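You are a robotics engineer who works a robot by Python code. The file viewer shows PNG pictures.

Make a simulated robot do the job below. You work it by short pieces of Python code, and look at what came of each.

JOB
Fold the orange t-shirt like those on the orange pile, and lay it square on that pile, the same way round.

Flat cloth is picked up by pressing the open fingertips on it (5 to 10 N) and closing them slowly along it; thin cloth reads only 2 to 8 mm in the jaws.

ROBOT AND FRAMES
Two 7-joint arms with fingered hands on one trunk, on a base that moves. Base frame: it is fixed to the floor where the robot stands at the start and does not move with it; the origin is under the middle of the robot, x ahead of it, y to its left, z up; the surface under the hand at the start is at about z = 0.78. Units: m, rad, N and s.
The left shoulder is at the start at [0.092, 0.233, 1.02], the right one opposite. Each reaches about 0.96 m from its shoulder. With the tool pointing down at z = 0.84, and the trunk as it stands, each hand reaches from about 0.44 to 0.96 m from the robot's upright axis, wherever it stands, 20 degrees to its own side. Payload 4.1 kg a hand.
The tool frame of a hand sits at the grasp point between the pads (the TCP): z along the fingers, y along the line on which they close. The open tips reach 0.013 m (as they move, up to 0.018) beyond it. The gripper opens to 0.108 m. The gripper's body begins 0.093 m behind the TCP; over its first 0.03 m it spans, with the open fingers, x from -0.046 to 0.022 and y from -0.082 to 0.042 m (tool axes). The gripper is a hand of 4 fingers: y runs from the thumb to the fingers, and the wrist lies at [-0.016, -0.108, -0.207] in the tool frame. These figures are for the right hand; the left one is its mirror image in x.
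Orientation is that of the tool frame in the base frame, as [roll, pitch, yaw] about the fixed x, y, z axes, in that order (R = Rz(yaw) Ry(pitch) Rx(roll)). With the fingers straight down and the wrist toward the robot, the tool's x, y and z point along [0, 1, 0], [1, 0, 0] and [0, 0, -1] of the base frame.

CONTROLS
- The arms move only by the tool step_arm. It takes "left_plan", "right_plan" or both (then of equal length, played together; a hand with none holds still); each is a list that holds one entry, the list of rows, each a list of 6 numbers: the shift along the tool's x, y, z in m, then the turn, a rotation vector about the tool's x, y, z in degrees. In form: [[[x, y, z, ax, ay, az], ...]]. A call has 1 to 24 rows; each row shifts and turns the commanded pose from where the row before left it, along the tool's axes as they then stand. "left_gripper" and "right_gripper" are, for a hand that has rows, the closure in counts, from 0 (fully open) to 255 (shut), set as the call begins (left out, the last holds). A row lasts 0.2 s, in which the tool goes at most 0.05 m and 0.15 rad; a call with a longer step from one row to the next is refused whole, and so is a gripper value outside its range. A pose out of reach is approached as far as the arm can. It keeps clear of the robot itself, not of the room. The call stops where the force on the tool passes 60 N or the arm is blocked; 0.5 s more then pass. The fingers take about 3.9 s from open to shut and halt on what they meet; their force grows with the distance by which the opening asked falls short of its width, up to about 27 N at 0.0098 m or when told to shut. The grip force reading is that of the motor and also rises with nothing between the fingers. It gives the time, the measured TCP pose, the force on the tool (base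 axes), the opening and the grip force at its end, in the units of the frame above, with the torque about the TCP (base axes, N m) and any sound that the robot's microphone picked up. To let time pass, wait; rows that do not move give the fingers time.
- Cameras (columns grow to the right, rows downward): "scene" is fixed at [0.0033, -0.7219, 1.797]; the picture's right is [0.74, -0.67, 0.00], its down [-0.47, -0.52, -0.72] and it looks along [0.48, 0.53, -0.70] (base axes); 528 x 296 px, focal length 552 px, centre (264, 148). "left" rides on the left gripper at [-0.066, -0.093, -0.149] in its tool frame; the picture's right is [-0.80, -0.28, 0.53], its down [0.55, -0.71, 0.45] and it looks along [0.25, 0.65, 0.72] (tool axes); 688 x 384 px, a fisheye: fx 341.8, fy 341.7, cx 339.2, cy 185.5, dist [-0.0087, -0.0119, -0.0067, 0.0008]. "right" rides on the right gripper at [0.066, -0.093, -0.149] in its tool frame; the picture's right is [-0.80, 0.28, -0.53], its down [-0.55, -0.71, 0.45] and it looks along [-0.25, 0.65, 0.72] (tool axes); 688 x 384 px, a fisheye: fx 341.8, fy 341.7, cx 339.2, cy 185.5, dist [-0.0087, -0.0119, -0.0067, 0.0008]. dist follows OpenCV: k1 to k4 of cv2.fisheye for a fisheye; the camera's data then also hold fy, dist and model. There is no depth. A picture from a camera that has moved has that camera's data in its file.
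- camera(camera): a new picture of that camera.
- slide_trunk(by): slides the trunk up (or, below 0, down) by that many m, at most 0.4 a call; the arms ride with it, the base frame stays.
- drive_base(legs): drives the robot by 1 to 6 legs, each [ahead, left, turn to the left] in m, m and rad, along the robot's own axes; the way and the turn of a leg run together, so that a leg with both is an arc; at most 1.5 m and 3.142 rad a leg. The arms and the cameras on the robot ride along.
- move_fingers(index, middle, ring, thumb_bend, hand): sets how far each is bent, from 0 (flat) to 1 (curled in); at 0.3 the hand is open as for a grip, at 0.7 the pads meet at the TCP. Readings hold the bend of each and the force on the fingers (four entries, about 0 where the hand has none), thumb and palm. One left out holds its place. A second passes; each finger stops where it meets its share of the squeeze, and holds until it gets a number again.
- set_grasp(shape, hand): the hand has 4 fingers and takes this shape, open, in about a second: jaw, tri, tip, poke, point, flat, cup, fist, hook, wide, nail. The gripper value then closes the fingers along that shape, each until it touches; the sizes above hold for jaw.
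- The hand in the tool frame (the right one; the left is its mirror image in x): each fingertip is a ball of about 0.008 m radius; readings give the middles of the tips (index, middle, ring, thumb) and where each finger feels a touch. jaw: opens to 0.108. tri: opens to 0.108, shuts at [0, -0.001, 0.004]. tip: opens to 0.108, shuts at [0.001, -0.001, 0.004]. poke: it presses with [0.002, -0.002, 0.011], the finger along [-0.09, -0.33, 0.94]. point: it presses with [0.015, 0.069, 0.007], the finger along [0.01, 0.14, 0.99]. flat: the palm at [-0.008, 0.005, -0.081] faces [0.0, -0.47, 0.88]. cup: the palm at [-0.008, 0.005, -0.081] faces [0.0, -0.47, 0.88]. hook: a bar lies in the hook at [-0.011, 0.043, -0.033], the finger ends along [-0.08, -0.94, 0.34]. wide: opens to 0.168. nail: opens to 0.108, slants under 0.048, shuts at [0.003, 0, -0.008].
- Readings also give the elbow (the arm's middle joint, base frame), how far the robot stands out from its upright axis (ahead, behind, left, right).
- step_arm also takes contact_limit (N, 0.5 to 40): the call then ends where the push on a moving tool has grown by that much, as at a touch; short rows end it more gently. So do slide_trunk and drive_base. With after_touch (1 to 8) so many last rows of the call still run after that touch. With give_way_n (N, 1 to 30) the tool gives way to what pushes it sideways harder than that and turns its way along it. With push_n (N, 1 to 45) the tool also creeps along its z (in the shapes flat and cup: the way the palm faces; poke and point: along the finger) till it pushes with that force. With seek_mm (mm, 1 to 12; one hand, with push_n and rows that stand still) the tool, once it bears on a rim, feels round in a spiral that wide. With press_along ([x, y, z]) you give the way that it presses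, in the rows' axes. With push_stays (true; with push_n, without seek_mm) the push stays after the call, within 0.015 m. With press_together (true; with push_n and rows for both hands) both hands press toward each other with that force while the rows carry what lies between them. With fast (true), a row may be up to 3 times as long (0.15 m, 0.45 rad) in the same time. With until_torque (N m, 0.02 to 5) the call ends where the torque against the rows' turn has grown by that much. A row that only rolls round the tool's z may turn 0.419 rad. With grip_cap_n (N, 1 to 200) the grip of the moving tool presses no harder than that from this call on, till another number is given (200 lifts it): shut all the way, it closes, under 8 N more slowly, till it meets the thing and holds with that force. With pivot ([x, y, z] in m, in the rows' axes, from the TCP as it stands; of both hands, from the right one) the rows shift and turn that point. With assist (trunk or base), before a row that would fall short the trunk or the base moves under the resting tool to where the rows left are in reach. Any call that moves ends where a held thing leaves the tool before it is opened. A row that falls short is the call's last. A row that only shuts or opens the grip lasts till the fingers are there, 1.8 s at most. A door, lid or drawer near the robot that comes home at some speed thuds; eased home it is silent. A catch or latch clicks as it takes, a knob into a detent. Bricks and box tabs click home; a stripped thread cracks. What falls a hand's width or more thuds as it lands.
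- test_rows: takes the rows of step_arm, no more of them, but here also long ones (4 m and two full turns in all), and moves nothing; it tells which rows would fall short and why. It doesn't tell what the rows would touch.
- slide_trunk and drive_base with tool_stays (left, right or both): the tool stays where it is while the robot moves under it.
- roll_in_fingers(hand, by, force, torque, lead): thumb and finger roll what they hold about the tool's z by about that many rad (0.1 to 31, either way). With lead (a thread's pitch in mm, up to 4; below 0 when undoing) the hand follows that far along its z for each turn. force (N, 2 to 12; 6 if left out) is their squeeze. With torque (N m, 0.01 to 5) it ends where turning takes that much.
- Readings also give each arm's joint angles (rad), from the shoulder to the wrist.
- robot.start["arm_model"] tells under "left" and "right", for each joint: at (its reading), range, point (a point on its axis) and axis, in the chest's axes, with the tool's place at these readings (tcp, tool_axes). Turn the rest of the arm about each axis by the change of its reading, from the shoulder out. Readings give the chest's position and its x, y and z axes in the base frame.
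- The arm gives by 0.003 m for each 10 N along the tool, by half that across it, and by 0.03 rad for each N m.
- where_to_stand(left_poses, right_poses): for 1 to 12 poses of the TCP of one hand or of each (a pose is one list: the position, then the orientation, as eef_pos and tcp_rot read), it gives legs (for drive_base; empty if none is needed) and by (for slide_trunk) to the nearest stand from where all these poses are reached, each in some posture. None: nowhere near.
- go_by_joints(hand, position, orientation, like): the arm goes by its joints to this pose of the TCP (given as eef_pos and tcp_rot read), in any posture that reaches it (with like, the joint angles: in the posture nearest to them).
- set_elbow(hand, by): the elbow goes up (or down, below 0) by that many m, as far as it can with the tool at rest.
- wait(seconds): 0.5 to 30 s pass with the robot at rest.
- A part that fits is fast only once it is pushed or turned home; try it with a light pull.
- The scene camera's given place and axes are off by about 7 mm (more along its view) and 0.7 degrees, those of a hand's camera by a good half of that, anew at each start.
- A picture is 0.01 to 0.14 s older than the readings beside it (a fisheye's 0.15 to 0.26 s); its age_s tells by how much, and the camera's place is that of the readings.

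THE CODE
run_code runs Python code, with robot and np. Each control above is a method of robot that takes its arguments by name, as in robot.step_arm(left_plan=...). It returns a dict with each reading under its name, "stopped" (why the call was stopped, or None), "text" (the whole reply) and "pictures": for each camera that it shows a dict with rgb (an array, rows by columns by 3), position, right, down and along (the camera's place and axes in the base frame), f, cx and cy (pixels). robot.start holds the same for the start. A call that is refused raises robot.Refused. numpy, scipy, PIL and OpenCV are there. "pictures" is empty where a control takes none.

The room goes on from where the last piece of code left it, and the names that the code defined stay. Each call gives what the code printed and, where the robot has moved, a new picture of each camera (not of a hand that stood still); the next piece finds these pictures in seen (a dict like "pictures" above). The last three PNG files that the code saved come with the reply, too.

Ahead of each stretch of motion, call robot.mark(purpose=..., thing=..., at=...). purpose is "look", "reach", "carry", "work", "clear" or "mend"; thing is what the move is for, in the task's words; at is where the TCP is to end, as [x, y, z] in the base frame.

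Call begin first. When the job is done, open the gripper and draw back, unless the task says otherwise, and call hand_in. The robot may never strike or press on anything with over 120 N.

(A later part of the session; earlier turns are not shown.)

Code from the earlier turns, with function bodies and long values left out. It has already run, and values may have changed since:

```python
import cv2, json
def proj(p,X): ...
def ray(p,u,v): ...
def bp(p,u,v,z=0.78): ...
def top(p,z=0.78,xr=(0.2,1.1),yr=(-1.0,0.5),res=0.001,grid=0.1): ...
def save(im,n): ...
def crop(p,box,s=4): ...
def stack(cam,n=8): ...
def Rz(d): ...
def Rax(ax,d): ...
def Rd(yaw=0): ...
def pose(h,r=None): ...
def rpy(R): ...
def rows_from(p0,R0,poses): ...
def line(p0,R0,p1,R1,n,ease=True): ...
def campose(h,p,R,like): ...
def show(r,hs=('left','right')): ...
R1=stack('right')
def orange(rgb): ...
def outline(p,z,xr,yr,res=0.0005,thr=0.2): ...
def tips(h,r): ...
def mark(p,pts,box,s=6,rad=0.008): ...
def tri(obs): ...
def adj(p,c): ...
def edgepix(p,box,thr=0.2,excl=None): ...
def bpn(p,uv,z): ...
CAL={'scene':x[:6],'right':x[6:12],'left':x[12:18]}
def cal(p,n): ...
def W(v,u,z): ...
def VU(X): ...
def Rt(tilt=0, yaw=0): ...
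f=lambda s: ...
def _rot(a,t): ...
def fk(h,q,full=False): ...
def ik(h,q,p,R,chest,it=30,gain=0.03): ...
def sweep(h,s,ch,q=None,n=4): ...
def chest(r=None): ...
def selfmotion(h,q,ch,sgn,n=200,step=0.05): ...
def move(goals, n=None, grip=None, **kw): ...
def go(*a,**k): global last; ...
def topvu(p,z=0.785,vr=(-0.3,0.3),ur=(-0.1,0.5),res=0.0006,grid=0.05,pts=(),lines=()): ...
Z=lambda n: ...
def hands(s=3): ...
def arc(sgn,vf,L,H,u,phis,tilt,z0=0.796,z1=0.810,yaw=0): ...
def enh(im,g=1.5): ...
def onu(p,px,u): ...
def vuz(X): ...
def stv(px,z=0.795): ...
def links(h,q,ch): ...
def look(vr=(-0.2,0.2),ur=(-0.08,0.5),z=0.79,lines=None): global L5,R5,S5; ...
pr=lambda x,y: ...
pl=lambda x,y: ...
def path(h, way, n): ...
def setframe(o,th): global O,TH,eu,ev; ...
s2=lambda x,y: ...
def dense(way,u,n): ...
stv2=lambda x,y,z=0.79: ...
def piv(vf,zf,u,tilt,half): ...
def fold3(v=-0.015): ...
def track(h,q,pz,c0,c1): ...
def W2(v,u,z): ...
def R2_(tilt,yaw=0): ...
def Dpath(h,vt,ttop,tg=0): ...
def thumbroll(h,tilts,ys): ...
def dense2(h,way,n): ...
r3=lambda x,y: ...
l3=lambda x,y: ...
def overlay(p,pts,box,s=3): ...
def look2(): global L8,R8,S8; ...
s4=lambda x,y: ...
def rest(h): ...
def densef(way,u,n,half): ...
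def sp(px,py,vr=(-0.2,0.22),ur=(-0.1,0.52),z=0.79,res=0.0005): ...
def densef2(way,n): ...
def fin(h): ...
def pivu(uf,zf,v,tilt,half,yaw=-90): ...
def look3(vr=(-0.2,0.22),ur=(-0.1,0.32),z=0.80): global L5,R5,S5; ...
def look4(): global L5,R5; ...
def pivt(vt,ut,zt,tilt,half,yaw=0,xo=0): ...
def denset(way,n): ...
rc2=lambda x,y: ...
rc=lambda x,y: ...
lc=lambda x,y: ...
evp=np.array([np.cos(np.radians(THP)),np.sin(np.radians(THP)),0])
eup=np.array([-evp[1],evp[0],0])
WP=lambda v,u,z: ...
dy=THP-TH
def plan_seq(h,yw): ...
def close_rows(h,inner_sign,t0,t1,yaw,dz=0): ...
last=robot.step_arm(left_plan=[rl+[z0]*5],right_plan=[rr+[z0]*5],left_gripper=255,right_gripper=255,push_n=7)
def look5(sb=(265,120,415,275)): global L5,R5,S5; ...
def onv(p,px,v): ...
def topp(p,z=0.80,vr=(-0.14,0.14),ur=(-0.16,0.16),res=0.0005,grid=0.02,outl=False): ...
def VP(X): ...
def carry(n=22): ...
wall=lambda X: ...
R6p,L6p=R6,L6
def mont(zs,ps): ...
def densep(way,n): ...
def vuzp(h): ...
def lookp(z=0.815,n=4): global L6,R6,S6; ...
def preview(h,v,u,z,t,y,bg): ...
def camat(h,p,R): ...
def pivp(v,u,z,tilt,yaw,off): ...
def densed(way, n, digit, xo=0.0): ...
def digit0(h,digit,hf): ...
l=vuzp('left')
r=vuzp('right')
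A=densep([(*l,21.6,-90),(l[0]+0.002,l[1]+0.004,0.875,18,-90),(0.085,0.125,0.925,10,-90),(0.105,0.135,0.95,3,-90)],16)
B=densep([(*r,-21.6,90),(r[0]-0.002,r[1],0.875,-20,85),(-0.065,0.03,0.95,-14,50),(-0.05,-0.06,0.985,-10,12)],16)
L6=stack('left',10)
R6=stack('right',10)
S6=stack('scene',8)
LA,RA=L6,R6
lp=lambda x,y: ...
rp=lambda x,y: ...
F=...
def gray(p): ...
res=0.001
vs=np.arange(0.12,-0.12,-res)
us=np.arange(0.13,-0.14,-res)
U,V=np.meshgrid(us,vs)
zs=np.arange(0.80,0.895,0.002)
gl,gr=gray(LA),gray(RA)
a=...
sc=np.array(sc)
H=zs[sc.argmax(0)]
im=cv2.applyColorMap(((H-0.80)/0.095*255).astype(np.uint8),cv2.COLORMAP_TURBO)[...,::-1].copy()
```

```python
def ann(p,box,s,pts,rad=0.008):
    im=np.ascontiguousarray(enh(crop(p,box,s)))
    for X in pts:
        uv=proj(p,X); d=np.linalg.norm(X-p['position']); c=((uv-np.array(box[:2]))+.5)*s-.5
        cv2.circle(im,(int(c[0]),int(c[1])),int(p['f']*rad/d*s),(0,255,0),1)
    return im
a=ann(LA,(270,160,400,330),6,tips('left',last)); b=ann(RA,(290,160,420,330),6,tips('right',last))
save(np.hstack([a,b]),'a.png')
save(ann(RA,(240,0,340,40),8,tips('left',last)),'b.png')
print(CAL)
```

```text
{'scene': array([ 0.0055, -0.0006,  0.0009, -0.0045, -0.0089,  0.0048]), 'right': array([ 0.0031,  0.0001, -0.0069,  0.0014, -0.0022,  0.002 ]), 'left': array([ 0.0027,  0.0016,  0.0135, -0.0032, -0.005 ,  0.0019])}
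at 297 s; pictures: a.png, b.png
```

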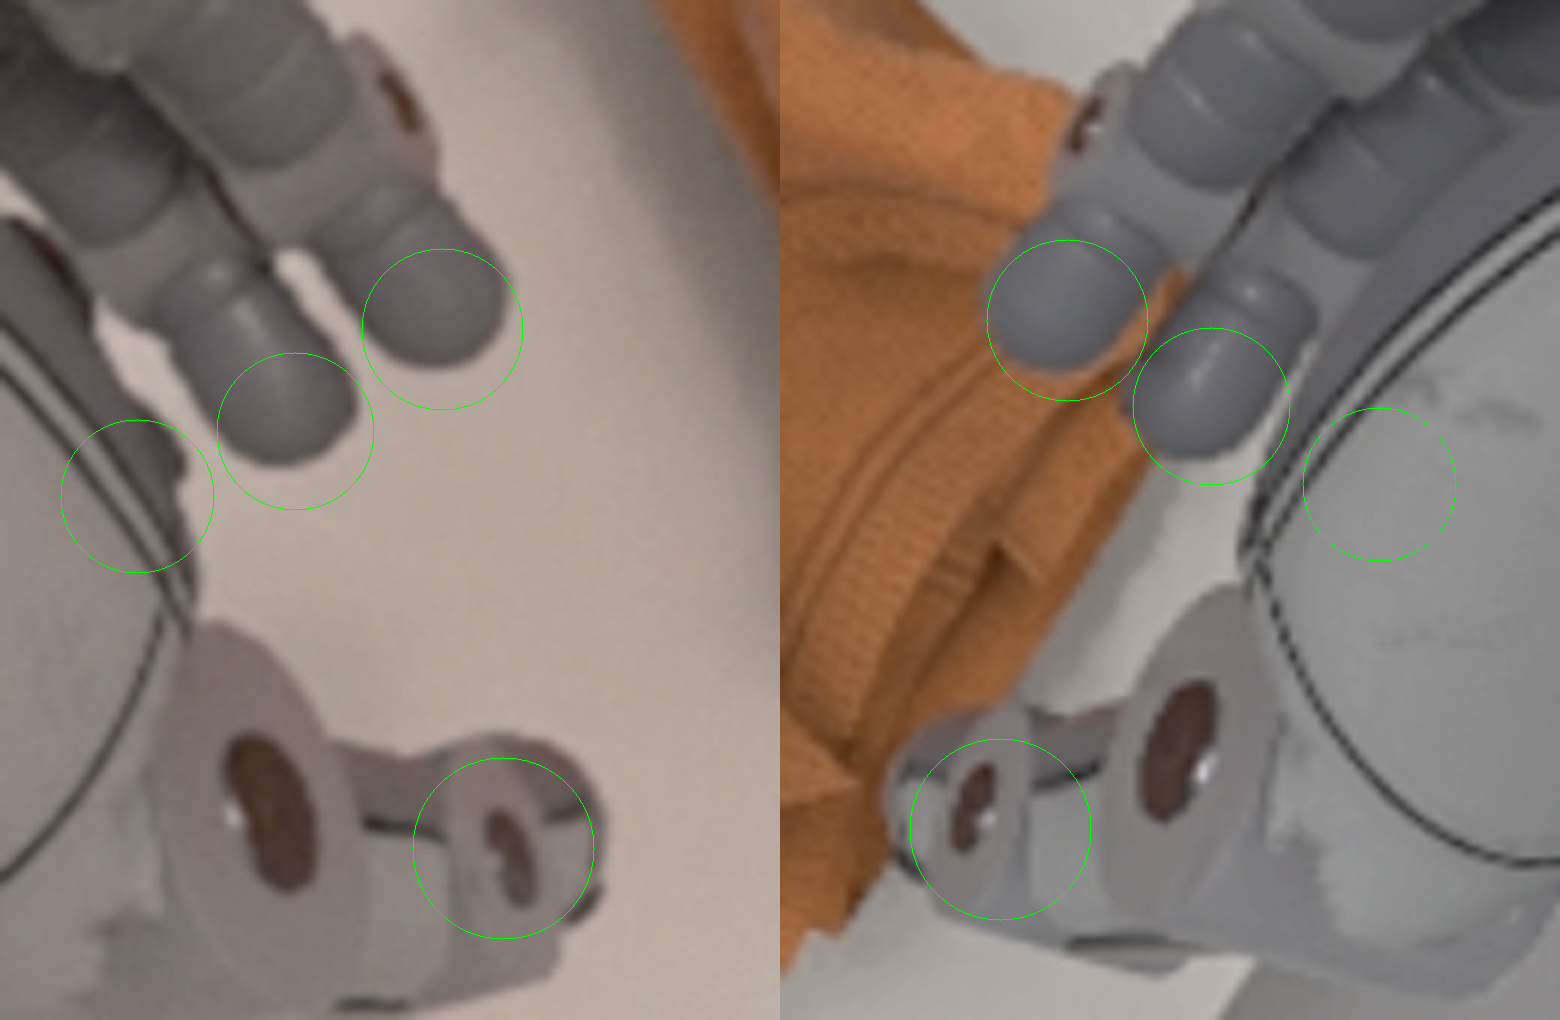

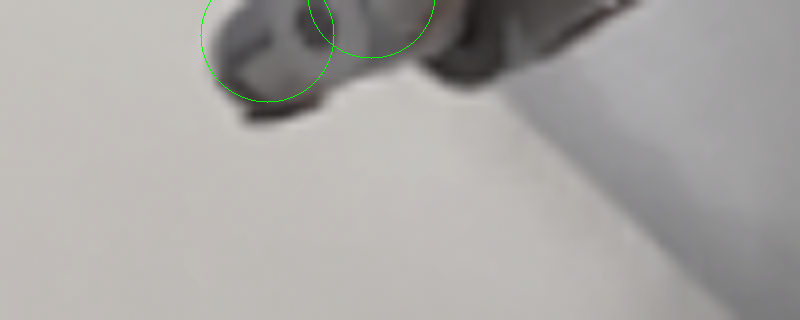

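```python
LAc,RAc=cal(LA,'left'),cal(RA,'right')
for k,(a,b) in F.items():
    X,e=tri([(LAc,lp(*a)),(RAc,rp(*b))]); print(k,np.round(np.r_[VP(X),X[2]],3),e)
def hmap(Lc,Rc,pr=True):
    res=0.001; vs=np.arange(0.12,-0.12,-res); us=np.arange(0.13,-0.14,-res); U,V=np.meshgrid(us,vs); zs=np.arange(0.81,0.885,0.002)
    gl,gr=gray(Lc),gray(Rc); sc=[]
    for z in zs:
        X=WP(0,0,z)+V[...,None]*evp+U[...,None]*eup
        a=proj(Lc,X).astype(np.float32); b=proj(Rc,X).astype(np.float32)
        a=cv2.remap(gl,a[...,0],a[...,1],cv2.INTER_LINEAR); b=cv2.remap(gr,b[...,0],b[...,1],cv2.INTER_LINEAR)
        bl=lambda x,s=7:cv2.GaussianBlur(x,(0,0),s)
        a=bl(a,1.2)-bl(a,10); b=bl(b,1.2)-bl(b,10); sc.append(bl(a*b)/np.sqrt(bl(a*a)*bl(b*b)+1e-9))
    sc=np.array(sc); H=zs[sc.argmax(0)]; Q=sc.max(0)
    if pr:
        print('     ',' '.join('%5.2f'%u for u in np.arange(0.10,-0.11,-0.02)))
        for v in np.arange(0.08,-0.09,-0.02): print('%5.2f'%v,' '.join(('%.3f'%H[int((0.12-v)/res),int((0.13-u)/res)] if Q[int((0.12-v)/res),int((0.13-u)/res)]>0.6 else '  -  ') for u in np.arange(0.10,-0.11,-0.02)))
    return H,Q
H,Q=hmap(LAc,RAc)
save(np.vstack([np.hstack([topp(p,z,vr=(-0.125,0.125),ur=(-0.15,0.15),res=0.0005,outl=True) for p in (LAc,RAc)]) for z in (0.81,0.85)]),'a.png')
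save(np.hstack([topp(cal(p,'right'),0.81,vr=(-0.125,0.125),ur=(-0.15,0.15),res=0.0006,outl=True) for p in (R1,R6p)]+[topp(cal(L6p,'left'),0.81,vr=(-0.125,0.125),ur=(-0.15,0.15),res=0.0006,outl=True)]),'b.png')
```

```text
near neck tip [-0.04  -0.096  0.846] [array([-0.8, -0. ]), array([-0.9,  0.3])]
near shoulder [-0.092 -0.076  0.846] [array([ 0.8, -0. ]), array([ 1. , -0.3])]
pile near fold corner [-0.092  0.105  0.817] [array([ 0.2, -0. ]), array([ 0.2, -0. ])]
near fold corner [-0.082  0.097  0.844] [array([ 1.2, -0.1]), array([ 1.1, -0.1])]
far fold corner [0.079 0.097 0.846] [array([-0.3, -0. ]), array([-0.2,  0.1])]
hem notch [ 0.014 -0.102  0.836] [array([-0.3, -0. ]), array([-0.3,  0.2])]
hem near corner [-0.068 -0.11   0.832] [array([ 0.8, -0. ]), array([ 1. , -0.3])]
ridge start [0.008 0.075 0.851] [array([ 0.6, -0. ]), array([ 0.5, -0.1])]
ridge mid [-0.014  0.017  0.85 ] [array([-0.1, -0. ]), array([-0.1,  0.1])]
neck bottom [ 0.009 -0.013  0.846] [array([0.4, 0. ]), array([ 0.4, -0.1])]
near edge bump [-0.08   0.05   0.854] [array([ 0.9, -0.1]), array([ 0.9, -0.1])]
       0.10  0.08  0.06  0.04  0.02 -0.00 -0.02 -0.04 -0.06 -0.08 -0.10
 0.08   -     -   0.836 0.846 0.828 0.822   -     -     -     -     -  
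 0.06   -     -   0.846 0.846 0.836 0.826   -     -     -   0.812   -  
 0.04 0.856 0.848 0.848 0.860 0.868 0.868 0.866 0.868   -     -     -  
 0.02   -   0.848 0.846 0.852 0.860 0.860   -     -     -     -   0.858
-0.00 0.876 0.854 0.854 0.852 0.852 0.846 0.846 0.868 0.838 0.840 0.814
-0.02   -   0.856 0.856 0.856 0.858 0.856 0.858 0.850 0.840 0.870   -  
-0.04 0.846 0.854 0.852 0.852 0.850 0.862 0.862 0.854 0.850   -     -  
-0.06   -   0.848 0.848 0.854 0.854 0.858 0.858 0.860   -     -     -  
-0.08 0.844 0.846   -   0.856 0.850 0.860 0.860 0.860 0.874 0.874   -
at 297 s; pictures: a.png, b.png
```

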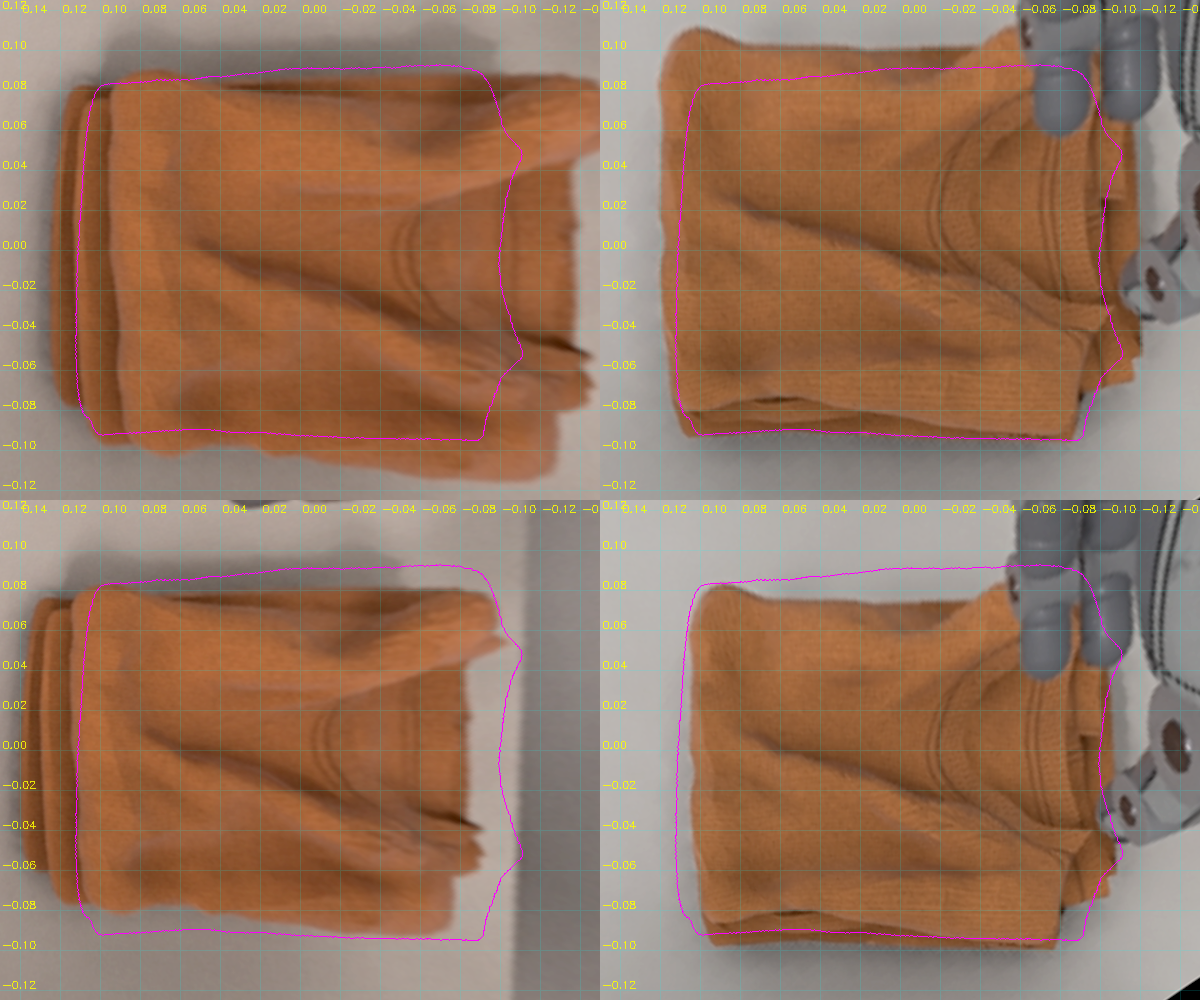

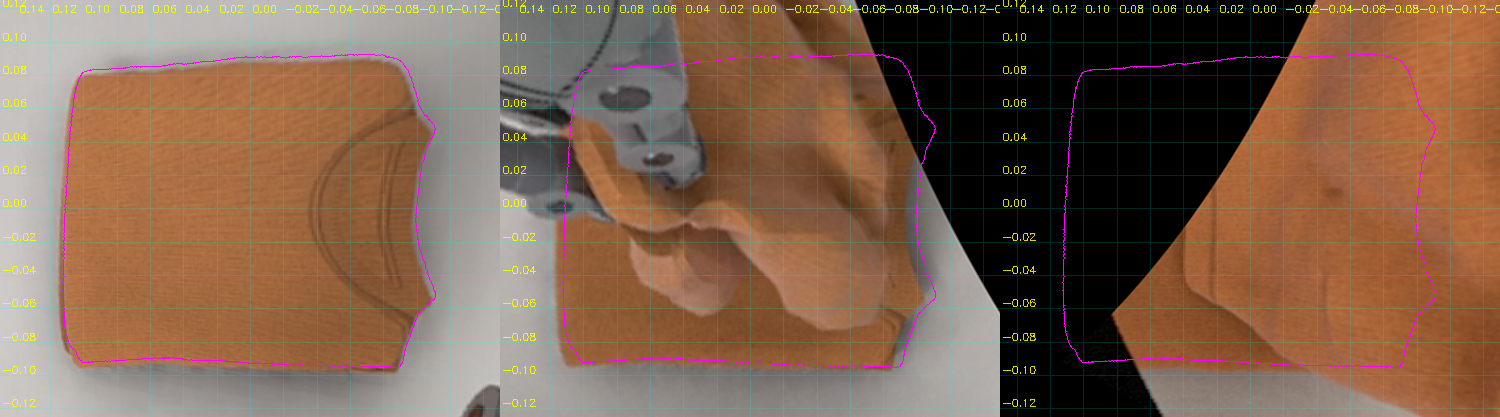

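```python
r=vuzp('right')
A=densep([(*r,-10,12),(-0.015,-0.046,0.935,-3,18),(0.003,-0.040,0.888,0,20)],8)
y=np.array([np.cos(np.radians(20)),np.sin(np.radians(20))])
B=densep([(0.003,-0.040,0.888,0,20),(0.003+0.008*y[0],-0.040+0.008*y[1],0.862,0.5,20),(0.003+0.016*y[0],-0.040+0.016*y[1],0.843,1,20)],7)
print(robot.test_rows(**move({'right':A+B}))['text'][:600])
ch=chest(); q=np.array(last['right_joint angles'])
for i,(p,R) in enumerate(A+B):
    q,e,m,el=ik('right',q,p,R,ch,it=12,gain=0)
    if i%3==2: print(i,np.round(q,2),round(e,4),round(m,2),{k:np.round(v,3) for k,v in links('right',q,ch).items() if k!='ax6'})
im=topp(RAc,0.858,vr=(-0.11,0.11),ur=(-0.13,0.13),res=0.0003); im2=topp(LAc,0.858,vr=(-0.11,0.11),ur=(-0.13,0.13),res=0.0003)
for (p,R),hf,col in ((A[-1],0.04,(0,255,0)),(B[-1],0.055,(0,0,255))):
    for t in ([0.009,hf,0.004],[-0.01,hf,0.004],[-0.028,hf,0],[-0.005,-hf,0.003]):
        v,u=VP(p+R@np.array(t))
        for I in (im,im2): cv2.circle(I,(int((0.13-u)/0.0003),int((0.11-v)/0.0003)),26,col,1)
save(np.hstack([im2,im]),'a.png')
```

```text
every row is in reach
right fingertips at the last pose, as now bent (base frame): [[0.714, -0.666, 0.839], [0.723, -0.681, 0.839], [0.732, -0.697, 0.843], [0.674, -0.701, 0.839]]
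2 [ 0.42  0.54  0.11  1.78 -2.4   1.67  2.9 ] 0.0 0.1 {'j6': array([ 0.582, -0.764,  1.173]), 'fore': array([ 0.599, -0.827,  1.165]), 'j5': array([ 0.421, -0.856,  1.031]), 'elb': array([ 0.319, -0.855,  0.989])}
5 [ 0.38  0.49  0.09  1.7  -2.4   1.51  2.78] 0.0 0.22 {'j6': array([ 0.592, -0.763,  1.124]), 'fore': array([ 0.606, -0.826,  1.111]), 'j5': array([ 0.412, -0.845,  1.   ]), 'elb': array([ 0.305, -0.84 ,  0.972])}
8 [ 0.35  0.45  0.08  1.63 -2.4   1.41  2.71] 0.0 0.29 {'j6': array([ 0.598, -0.762,  1.089]), 'fore': array([ 0.61 , -0.824,  1.073]), 'j5': array([ 0.405, -0.837,  0.98 ]), 'elb': array([ 0.297, -0.83 ,  0.963])}
11 [ 0.34  0.43  0.07  1.58 -2.42  1.35  2.68] 0.0 0.32 {'j6': array([ 0.603, -0.759,  1.067]), 'fore': array([ 0.612, -0.821,  1.05 ]), 'j5': array([ 0.403, -0.831,  0.969]), 'elb': array([ 0.294, -0.823,  0.958])}
14 [ 0.34  0.41  0.06  1.53 -2.42  1.3   2.65] 0.0 0.35 {'j6': array([ 0.608, -0.756,  1.048]), 'fore': array([ 0.616, -0.818,  1.029]), 'j5': array([ 0.403, -0.825,  0.959]), 'elb': array([ 0.293, -0.816,  0.954])}
at 297 s; pictures: scene, a.png
```

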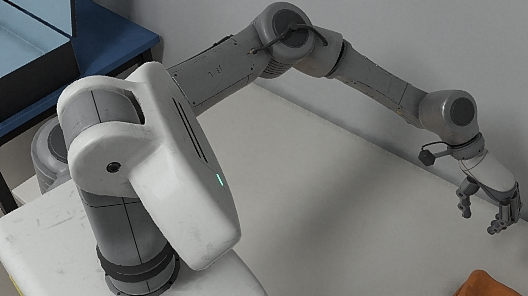

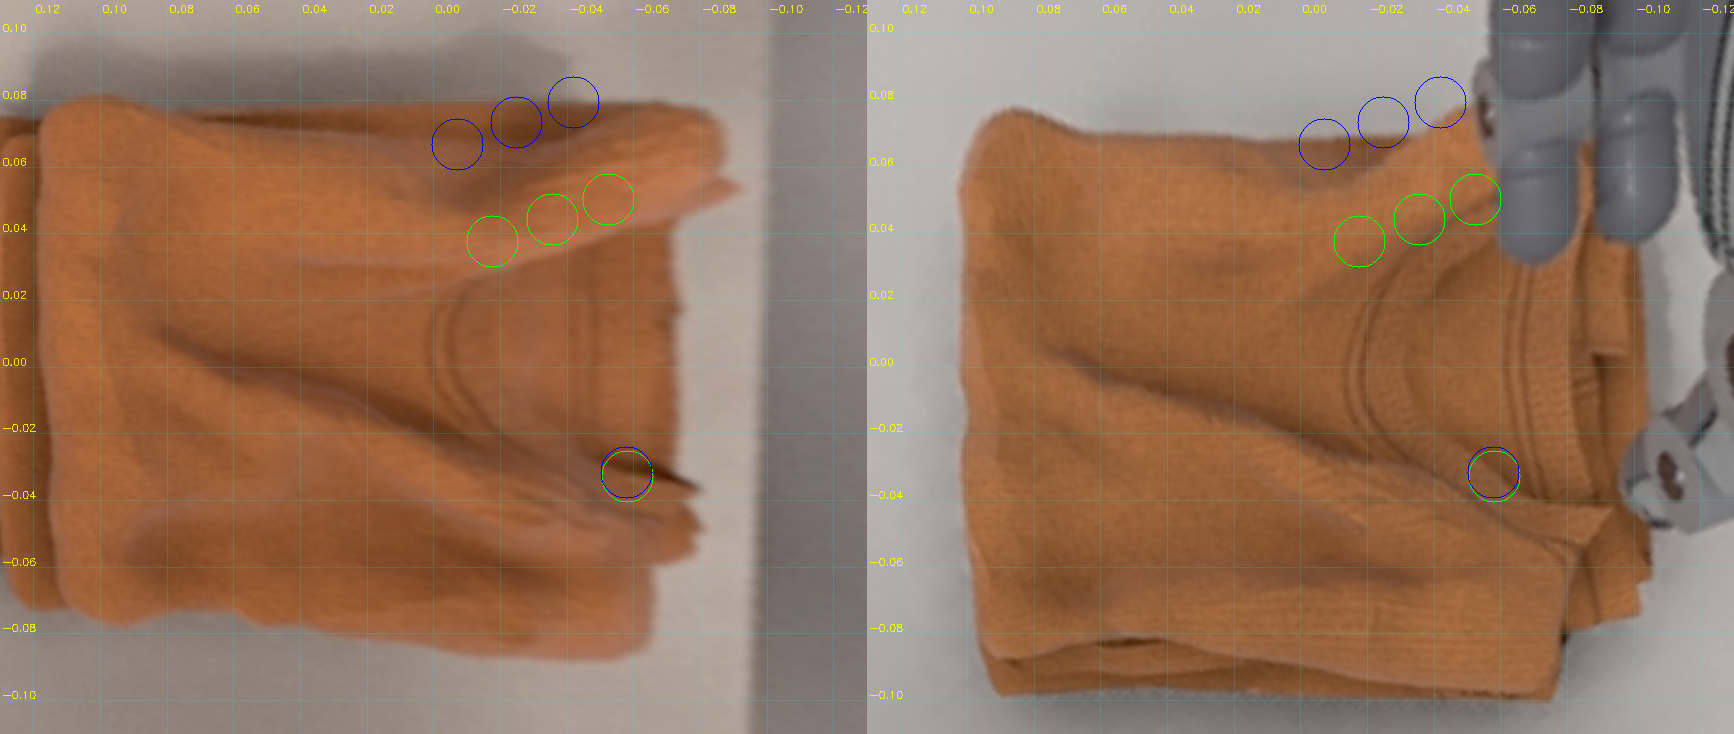

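```python
yw=16; y=np.array([np.cos(np.radians(yw)),np.sin(np.radians(yw))]); c0=np.array([-0.004,-0.036])
A=densep([(*r,-10,12),(-0.018,-0.043,0.935,-3,15),(*c0,0.888,0,yw)],8)
B=densep([(*c0,0.888,0,yw),(*(c0+0.007*y),0.864,0.3,yw),(*(c0+0.014*y),0.843,0.5,yw)],6)
robot.mark(purpose='work',thing='smooth the shoulders of the orange t-shirt',at=[float(x) for x in B[-1][0]])
go({'right':A},grip={'right':66})
go({'right':B+[B[-1]]},grip={'right':0})
print({k:v for k,v in last.items() if 'touch' in k})
def lookq(z=0.85,n=6,lb=(340,20,610,290),rb=(60,20,400,384)):
    global L6,R6,Lc,Rc
    L6=stack('left',n); R6=stack('right',n); Lc,Rc=cal(L6,'left'),cal(R6,'right')
    save(enh(crop(L6,lb,4)),'a.png'); save(enh(crop(R6,rb,3)),'b.png')
    save(np.hstack([topp(p,z,vr=(-0.125,0.125),ur=(-0.14,0.14),res=0.0004,outl=True) for p in (Lc,Rc)]),'c.png')
lookq()
```

```text
t 299.5 stopped None
left [0.7501, -0.5032, 0.9499] [176.9   0.2  10.8] F [1.9, 0.7, -1.9] open 0.038 gf 0.0 ff [0.0, 0.0, 0.1, 0.1, 0.0, 0.0] q [1.548, 0.478, -1.96, 1.084, -0.363, 0.532, 1.916] elb [0.529, -0.154, 1.284]
right [0.6741, -0.6917, 0.8875] [-180.     0.   116.3] F [0.7, 0.5, 1.0] open 0.0786 gf 0.2 ff [0.0, 0.1, 0.1, 0.0, 0.0, 0.1] q [0.328, 0.456, 0.077, 1.712, -2.45, 1.431, 2.817] elb [0.286, -0.832, 0.959]
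t 301.1 stopped None
left [0.7502, -0.503, 0.9499] [176.9   0.2  10.8] F [1.9, 0.7, -1.9] open 0.038 gf 0.1 ff [0.1, 0.1, 0.1, 0.0, 0.0, 0.1] q [1.548, 0.478, -1.96, 1.084, -0.363, 0.534, 1.916] elb [0.529, -0.154, 1.284]
right [0.6875, -0.6847, 0.8433] [179.6   0.  116.4] F [0.2, -0.1, 1.5] open 0.1072 gf 0.0 ff [0.0, 0.0, 0.1, 0.1, 0.1, 0.0] q [0.316, 0.414, 0.052, 1.607, -2.478, 1.314, 2.756] elb [0.281, -0.817, 0.95]
{}
at 302 s; pictures: scene, right, a.png, b.png, c.png
```

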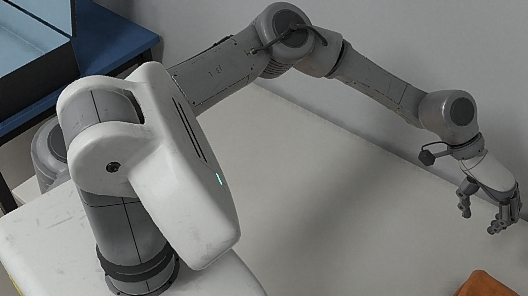

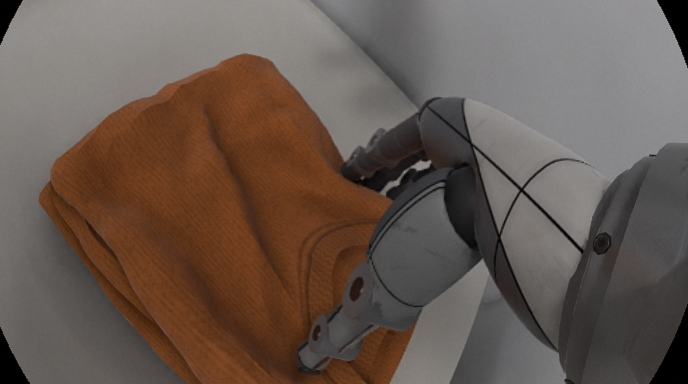

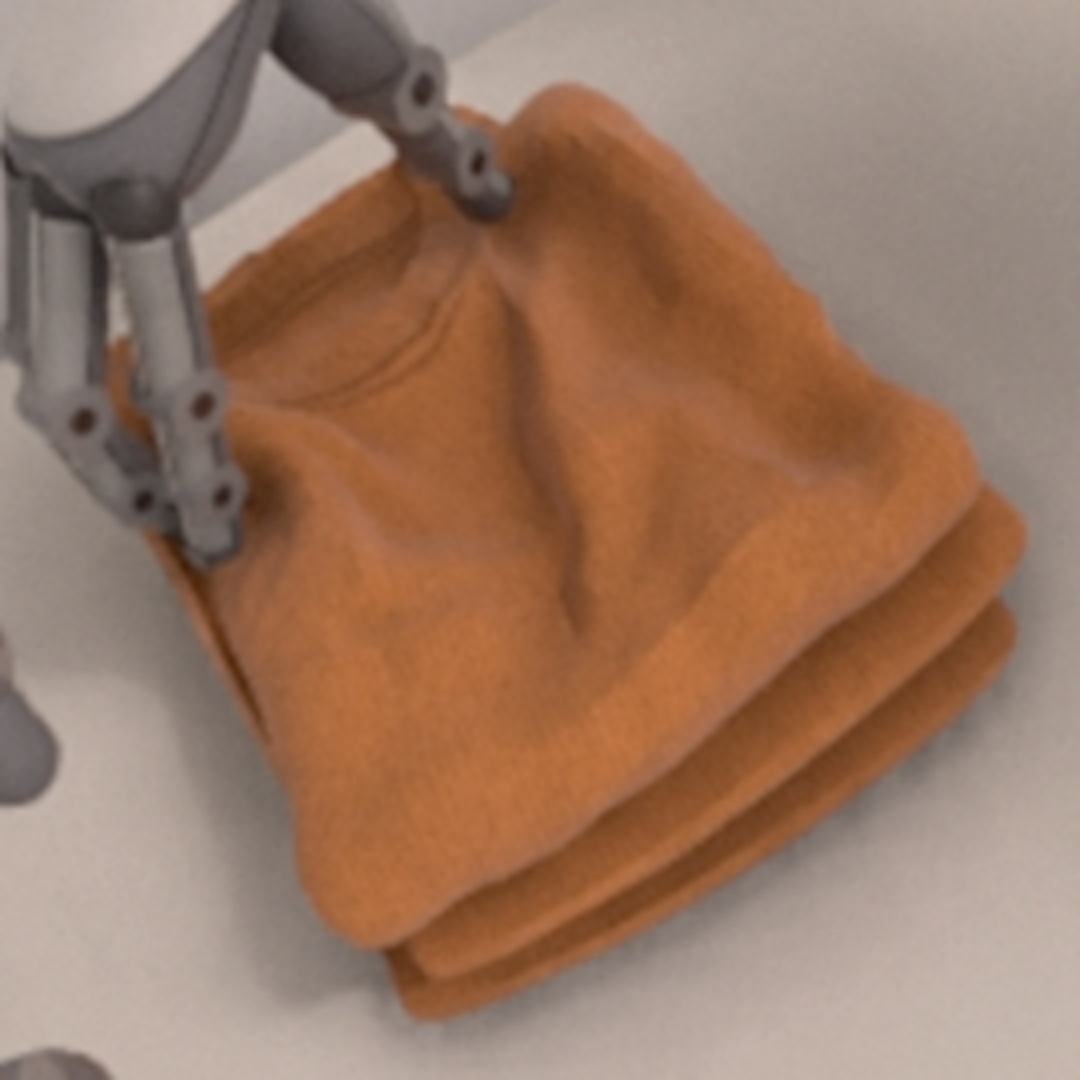

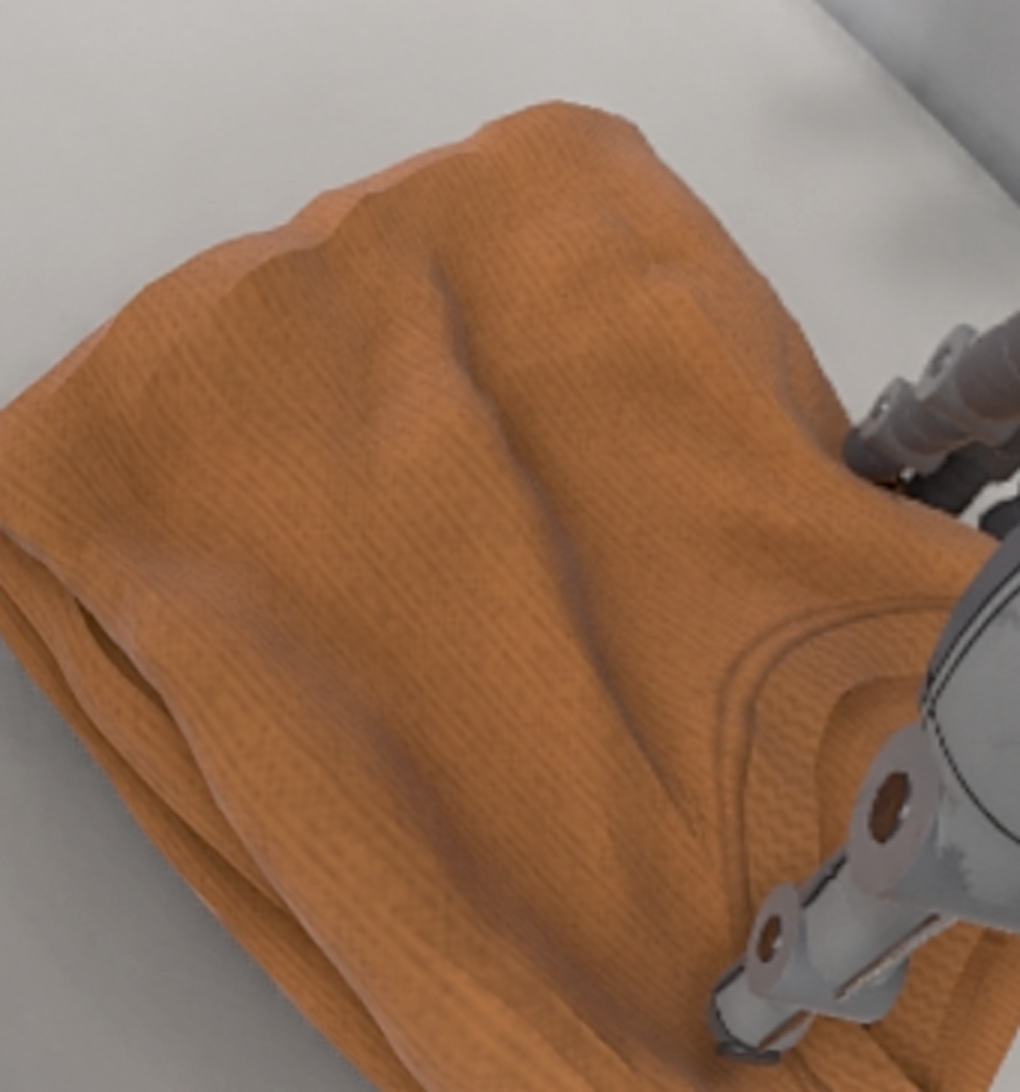

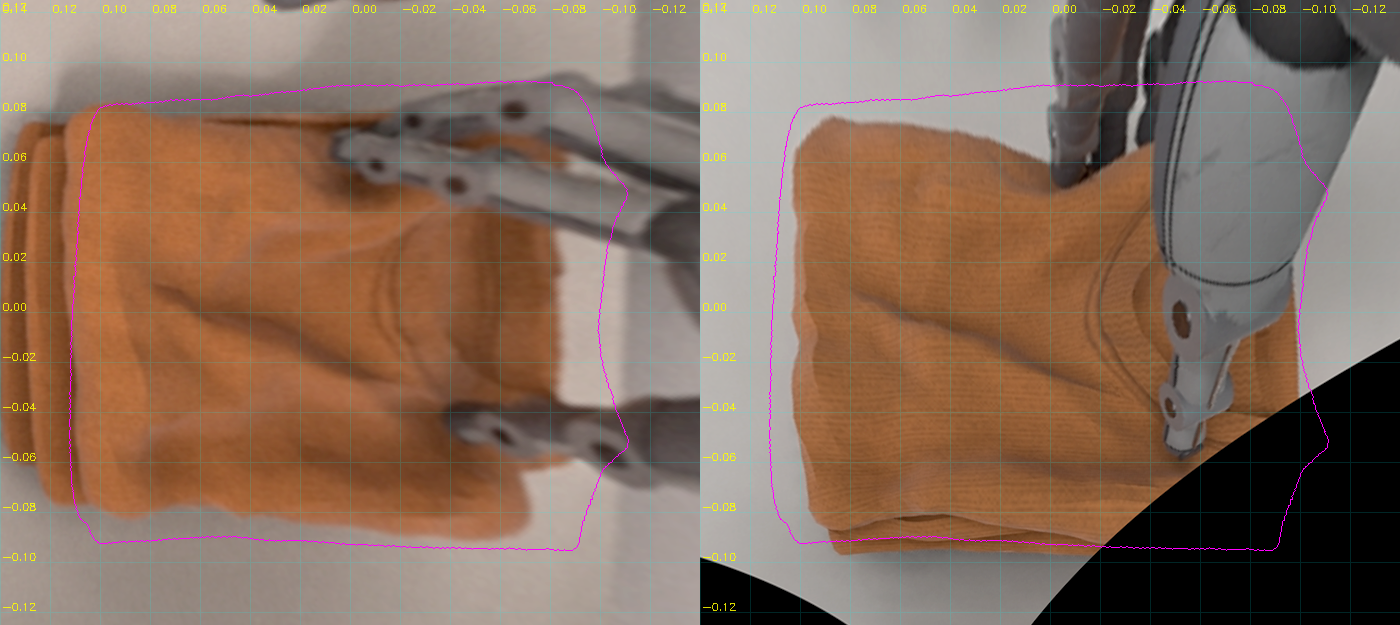

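```python
r=vuzp('right')
A=densep([(*r,0.5,16),(r[0]+0.008,r[1]-0.003,0.843,0.5,16)],3)
B=densep([(r[0]+0.008,r[1]-0.003,0.843,0.5,16),(r[0]+0.010,r[1]-0.004,0.885,0,16),(r[0]-0.005,r[1]-0.015,0.95,-4,16)],7)
go({'right':A+B})
lookq(); H,Q=hmap(Lc,Rc)
```

```text
t 307.3 stopped None
left [0.7501, -0.5032, 0.9499] [176.9   0.2  10.8] F [1.8, 0.7, -1.9] open 0.038 gf 0.2 ff [0.1, 0.0, 0.0, 0.0, 0.1, 0.1] q [1.548, 0.48, -1.96, 1.086, -0.363, 0.532, 1.918] elb [0.529, -0.154, 1.285]
right [0.685, -0.7001, 0.9512] [-176.2    0.3  116.5] F [0.7, 0.1, -2.4] open 0.1072 gf 0.1 ff [0.1, 0.1, 0.0, 0.0, 0.0, 0.1] q [0.464, 0.511, 0.086, 1.714, -2.426, 1.618, 2.882] elb [0.332, -0.844, 0.993]
       0.10  0.08  0.06  0.04  0.02 -0.00 -0.02 -0.04 -0.06 -0.08 -0.10
 0.08 0.822 0.820 0.834 0.836 0.830 0.816 0.822   -   0.854 0.866   -  
 0.06   -   0.810   -   0.846 0.836 0.822   -   0.860 0.860   -   0.860
 0.04 0.854 0.848 0.854 0.856 0.864 0.862 0.860 0.862   -     -   0.856
 0.02   -   0.848 0.844 0.844 0.842   -     -     -     -     -   0.858
-0.00 0.816 0.852 0.850 0.850 0.846 0.842 0.846   -   0.838 0.838 0.810
-0.02   -   0.856 0.852 0.856 0.852 0.850 0.848   -   0.840 0.834   -  
-0.04   -     -   0.850 0.850 0.846 0.850 0.846 0.844 0.842 0.838   -  
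-0.06   -   0.848 0.848 0.850 0.850 0.848 0.850 0.850   -     -     -  
-0.08 0.844 0.846 0.848 0.852 0.848 0.858 0.858   -     -     -   0.866
at 307 s; pictures: scene, right, a.png, b.png, c.png
```

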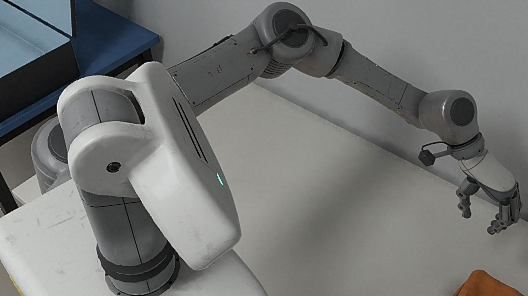

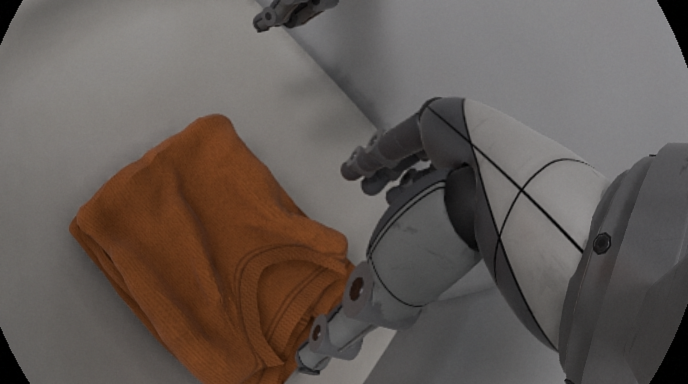

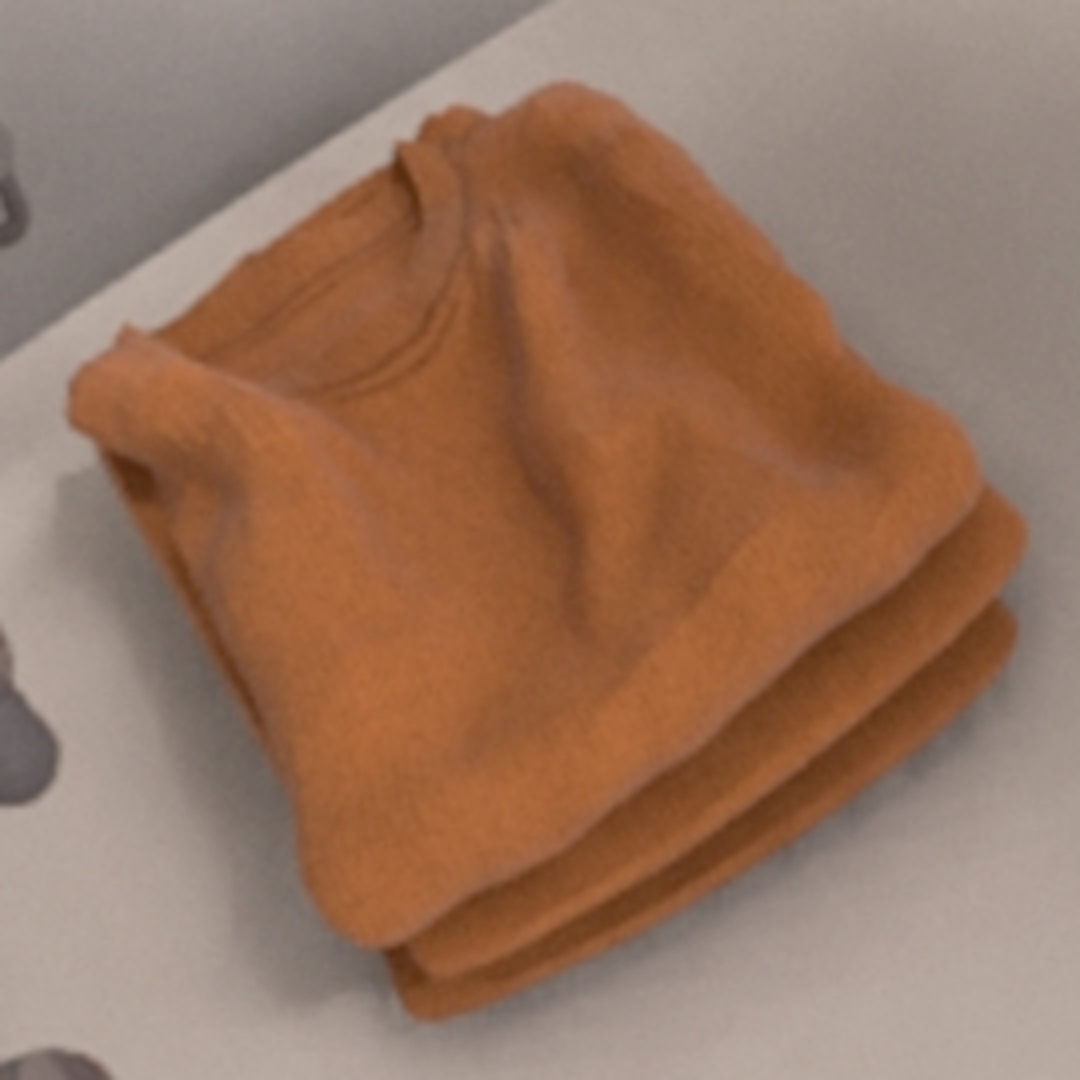

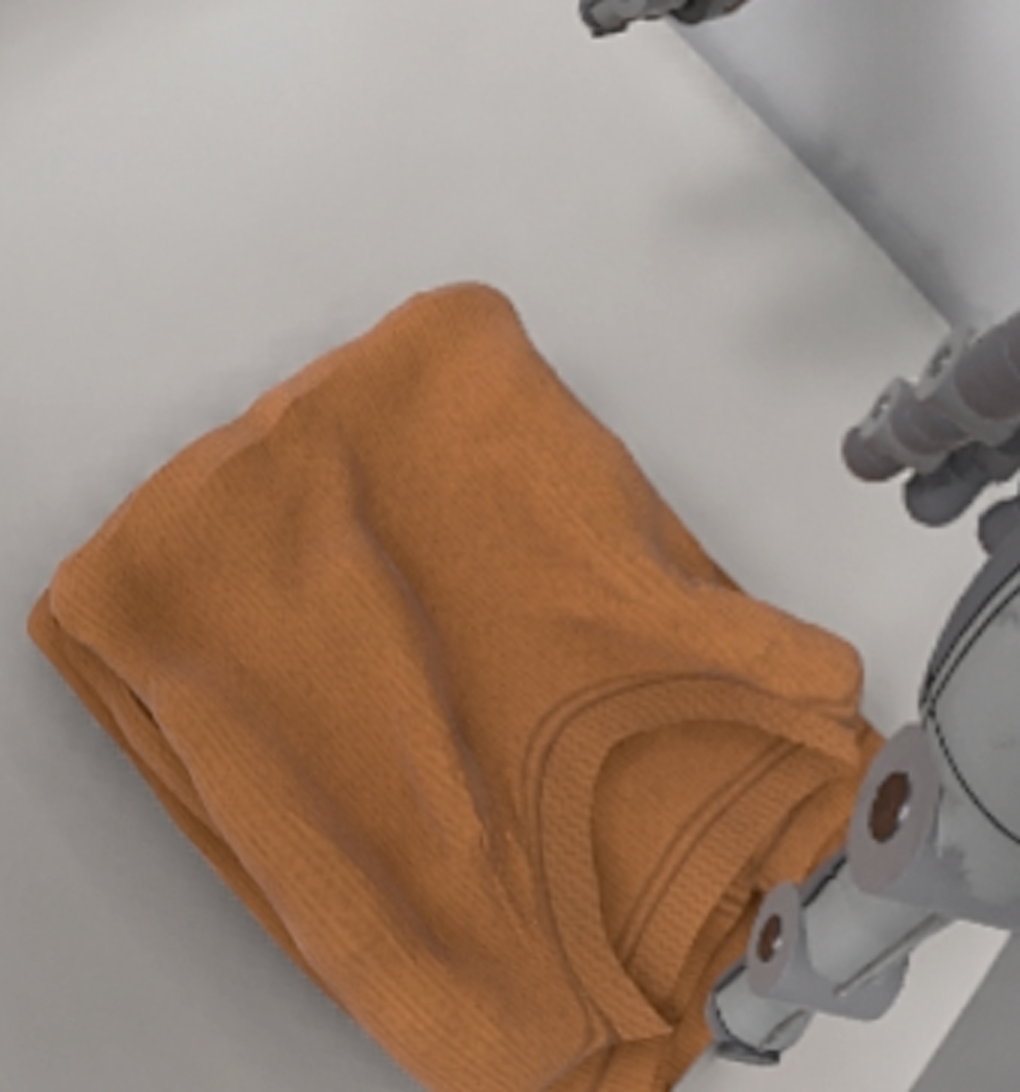

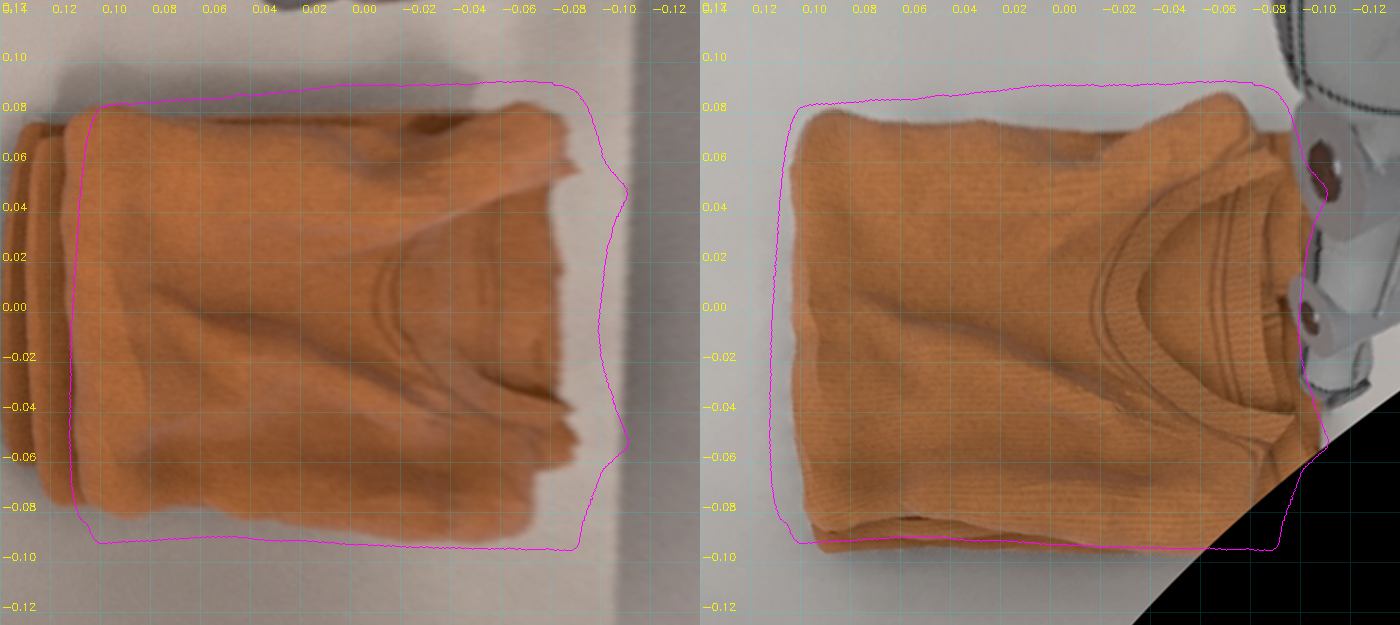

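```python
r=vuzp('right'); yw=8
tv,tu=-0.054,0.012
p1,R1_=pivp(tv,tu,0.876,6,yw,[-0.004,-0.040,0.004])
A=path('right',[(WP(-0.005,-0.015,0.925),Rt(1,12+dy)),(p1,R1_)],8)
A2=densed([(tv,tu,0.876,6,yw,0.040),(tv,tu,0.835,6,yw,0.040)],4,'t',-0.004)
B=densed([(tv,tu,0.835,6,yw,0.040),(tv-0.001,tu,0.835,5,yw,0.0505),(tv-0.002,tu,0.835,4,yw,0.061)],8,'t',-0.004)
print(robot.test_rows(**move({'right':A+A2+B}))['text'][:100])
robot.mark(purpose='work',thing='smooth the top of the orange t-shirt',at=[float(x) for x in B[-1][0]])
go({'right':A+A2},grip={'right':104})
print({k:v for k,v in last.items() if 'touch' in k}); print(np.c_[VP(tips('right',last)),tips('right',last)[:,2]])
go({'right':B},grip={'right':0})
print({k:v for k,v in last.items() if 'touch' in k}); print(np.c_[VP(tips('right',last)),tips('right',last)[:,2]])
lookq()
```

```text
every row is in reach
right fingertips at the last pose, as now bent (base frame): [[0.726, -0.603, 
t 309.9 stopped None
left [0.7502, -0.5027, 0.95] [176.9   0.2  10.8] F [2.5, 0.8, -1.8] open 0.038 gf 0.0 ff [0.0, 0.0, 0.0, 0.0, 0.1, 0.0] q [1.546, 0.478, -1.958, 1.082, -0.363, 0.534, 1.916] elb [0.529, -0.155, 1.284]
right [0.6528, -0.6363, 0.8427] [174.1  -0.2 108.5] F [1.3, -0.1, 1.0] open 0.0638 gf 0.0 ff [0.0, 0.0, 0.1, 0.1, 0.0, 0.0] q [0.175, 0.216, 0.103, 1.84, -2.698, 1.302, 2.852] elb [0.228, -0.753, 0.911]
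{}
[[ 0.0208  0.0364  0.8425]
 [ 0.0248  0.018   0.8424]
 [ 0.0281 -0.0004  0.8464]
 [-0.0537  0.0121  0.8353]]
t 312.4 stopped None
left [0.7502, -0.5027, 0.95] [176.9   0.2  10.8] F [2.5, 0.8, -1.7] open 0.038 gf 0.1 ff [0.0, 0.1, 0.0, 0.1, 0.1, 0.1] q [1.546, 0.478, -1.958, 1.082, -0.363, 0.534, 1.916] elb [0.529, -0.154, 1.284]
right [0.6709, -0.631, 0.8423] [176.   -0.1 108.5] F [0.8, 0.0, 1.1] open 0.1046 gf 0.1 ff [0.0, 0.0, 0.0, 0.0, 0.0, 0.0] q [0.237, 0.209, 0.098, 1.778, -2.726, 1.328, 2.859] elb [0.252, -0.748, 0.917]
{}
[[ 0.063   0.0416  0.8418]
 [ 0.0667  0.0232  0.8417]
 [ 0.068   0.0044  0.8462]
 [-0.0563  0.0072  0.8356]]
at 314 s; pictures: scene, right, a.png, b.png, c.png
```

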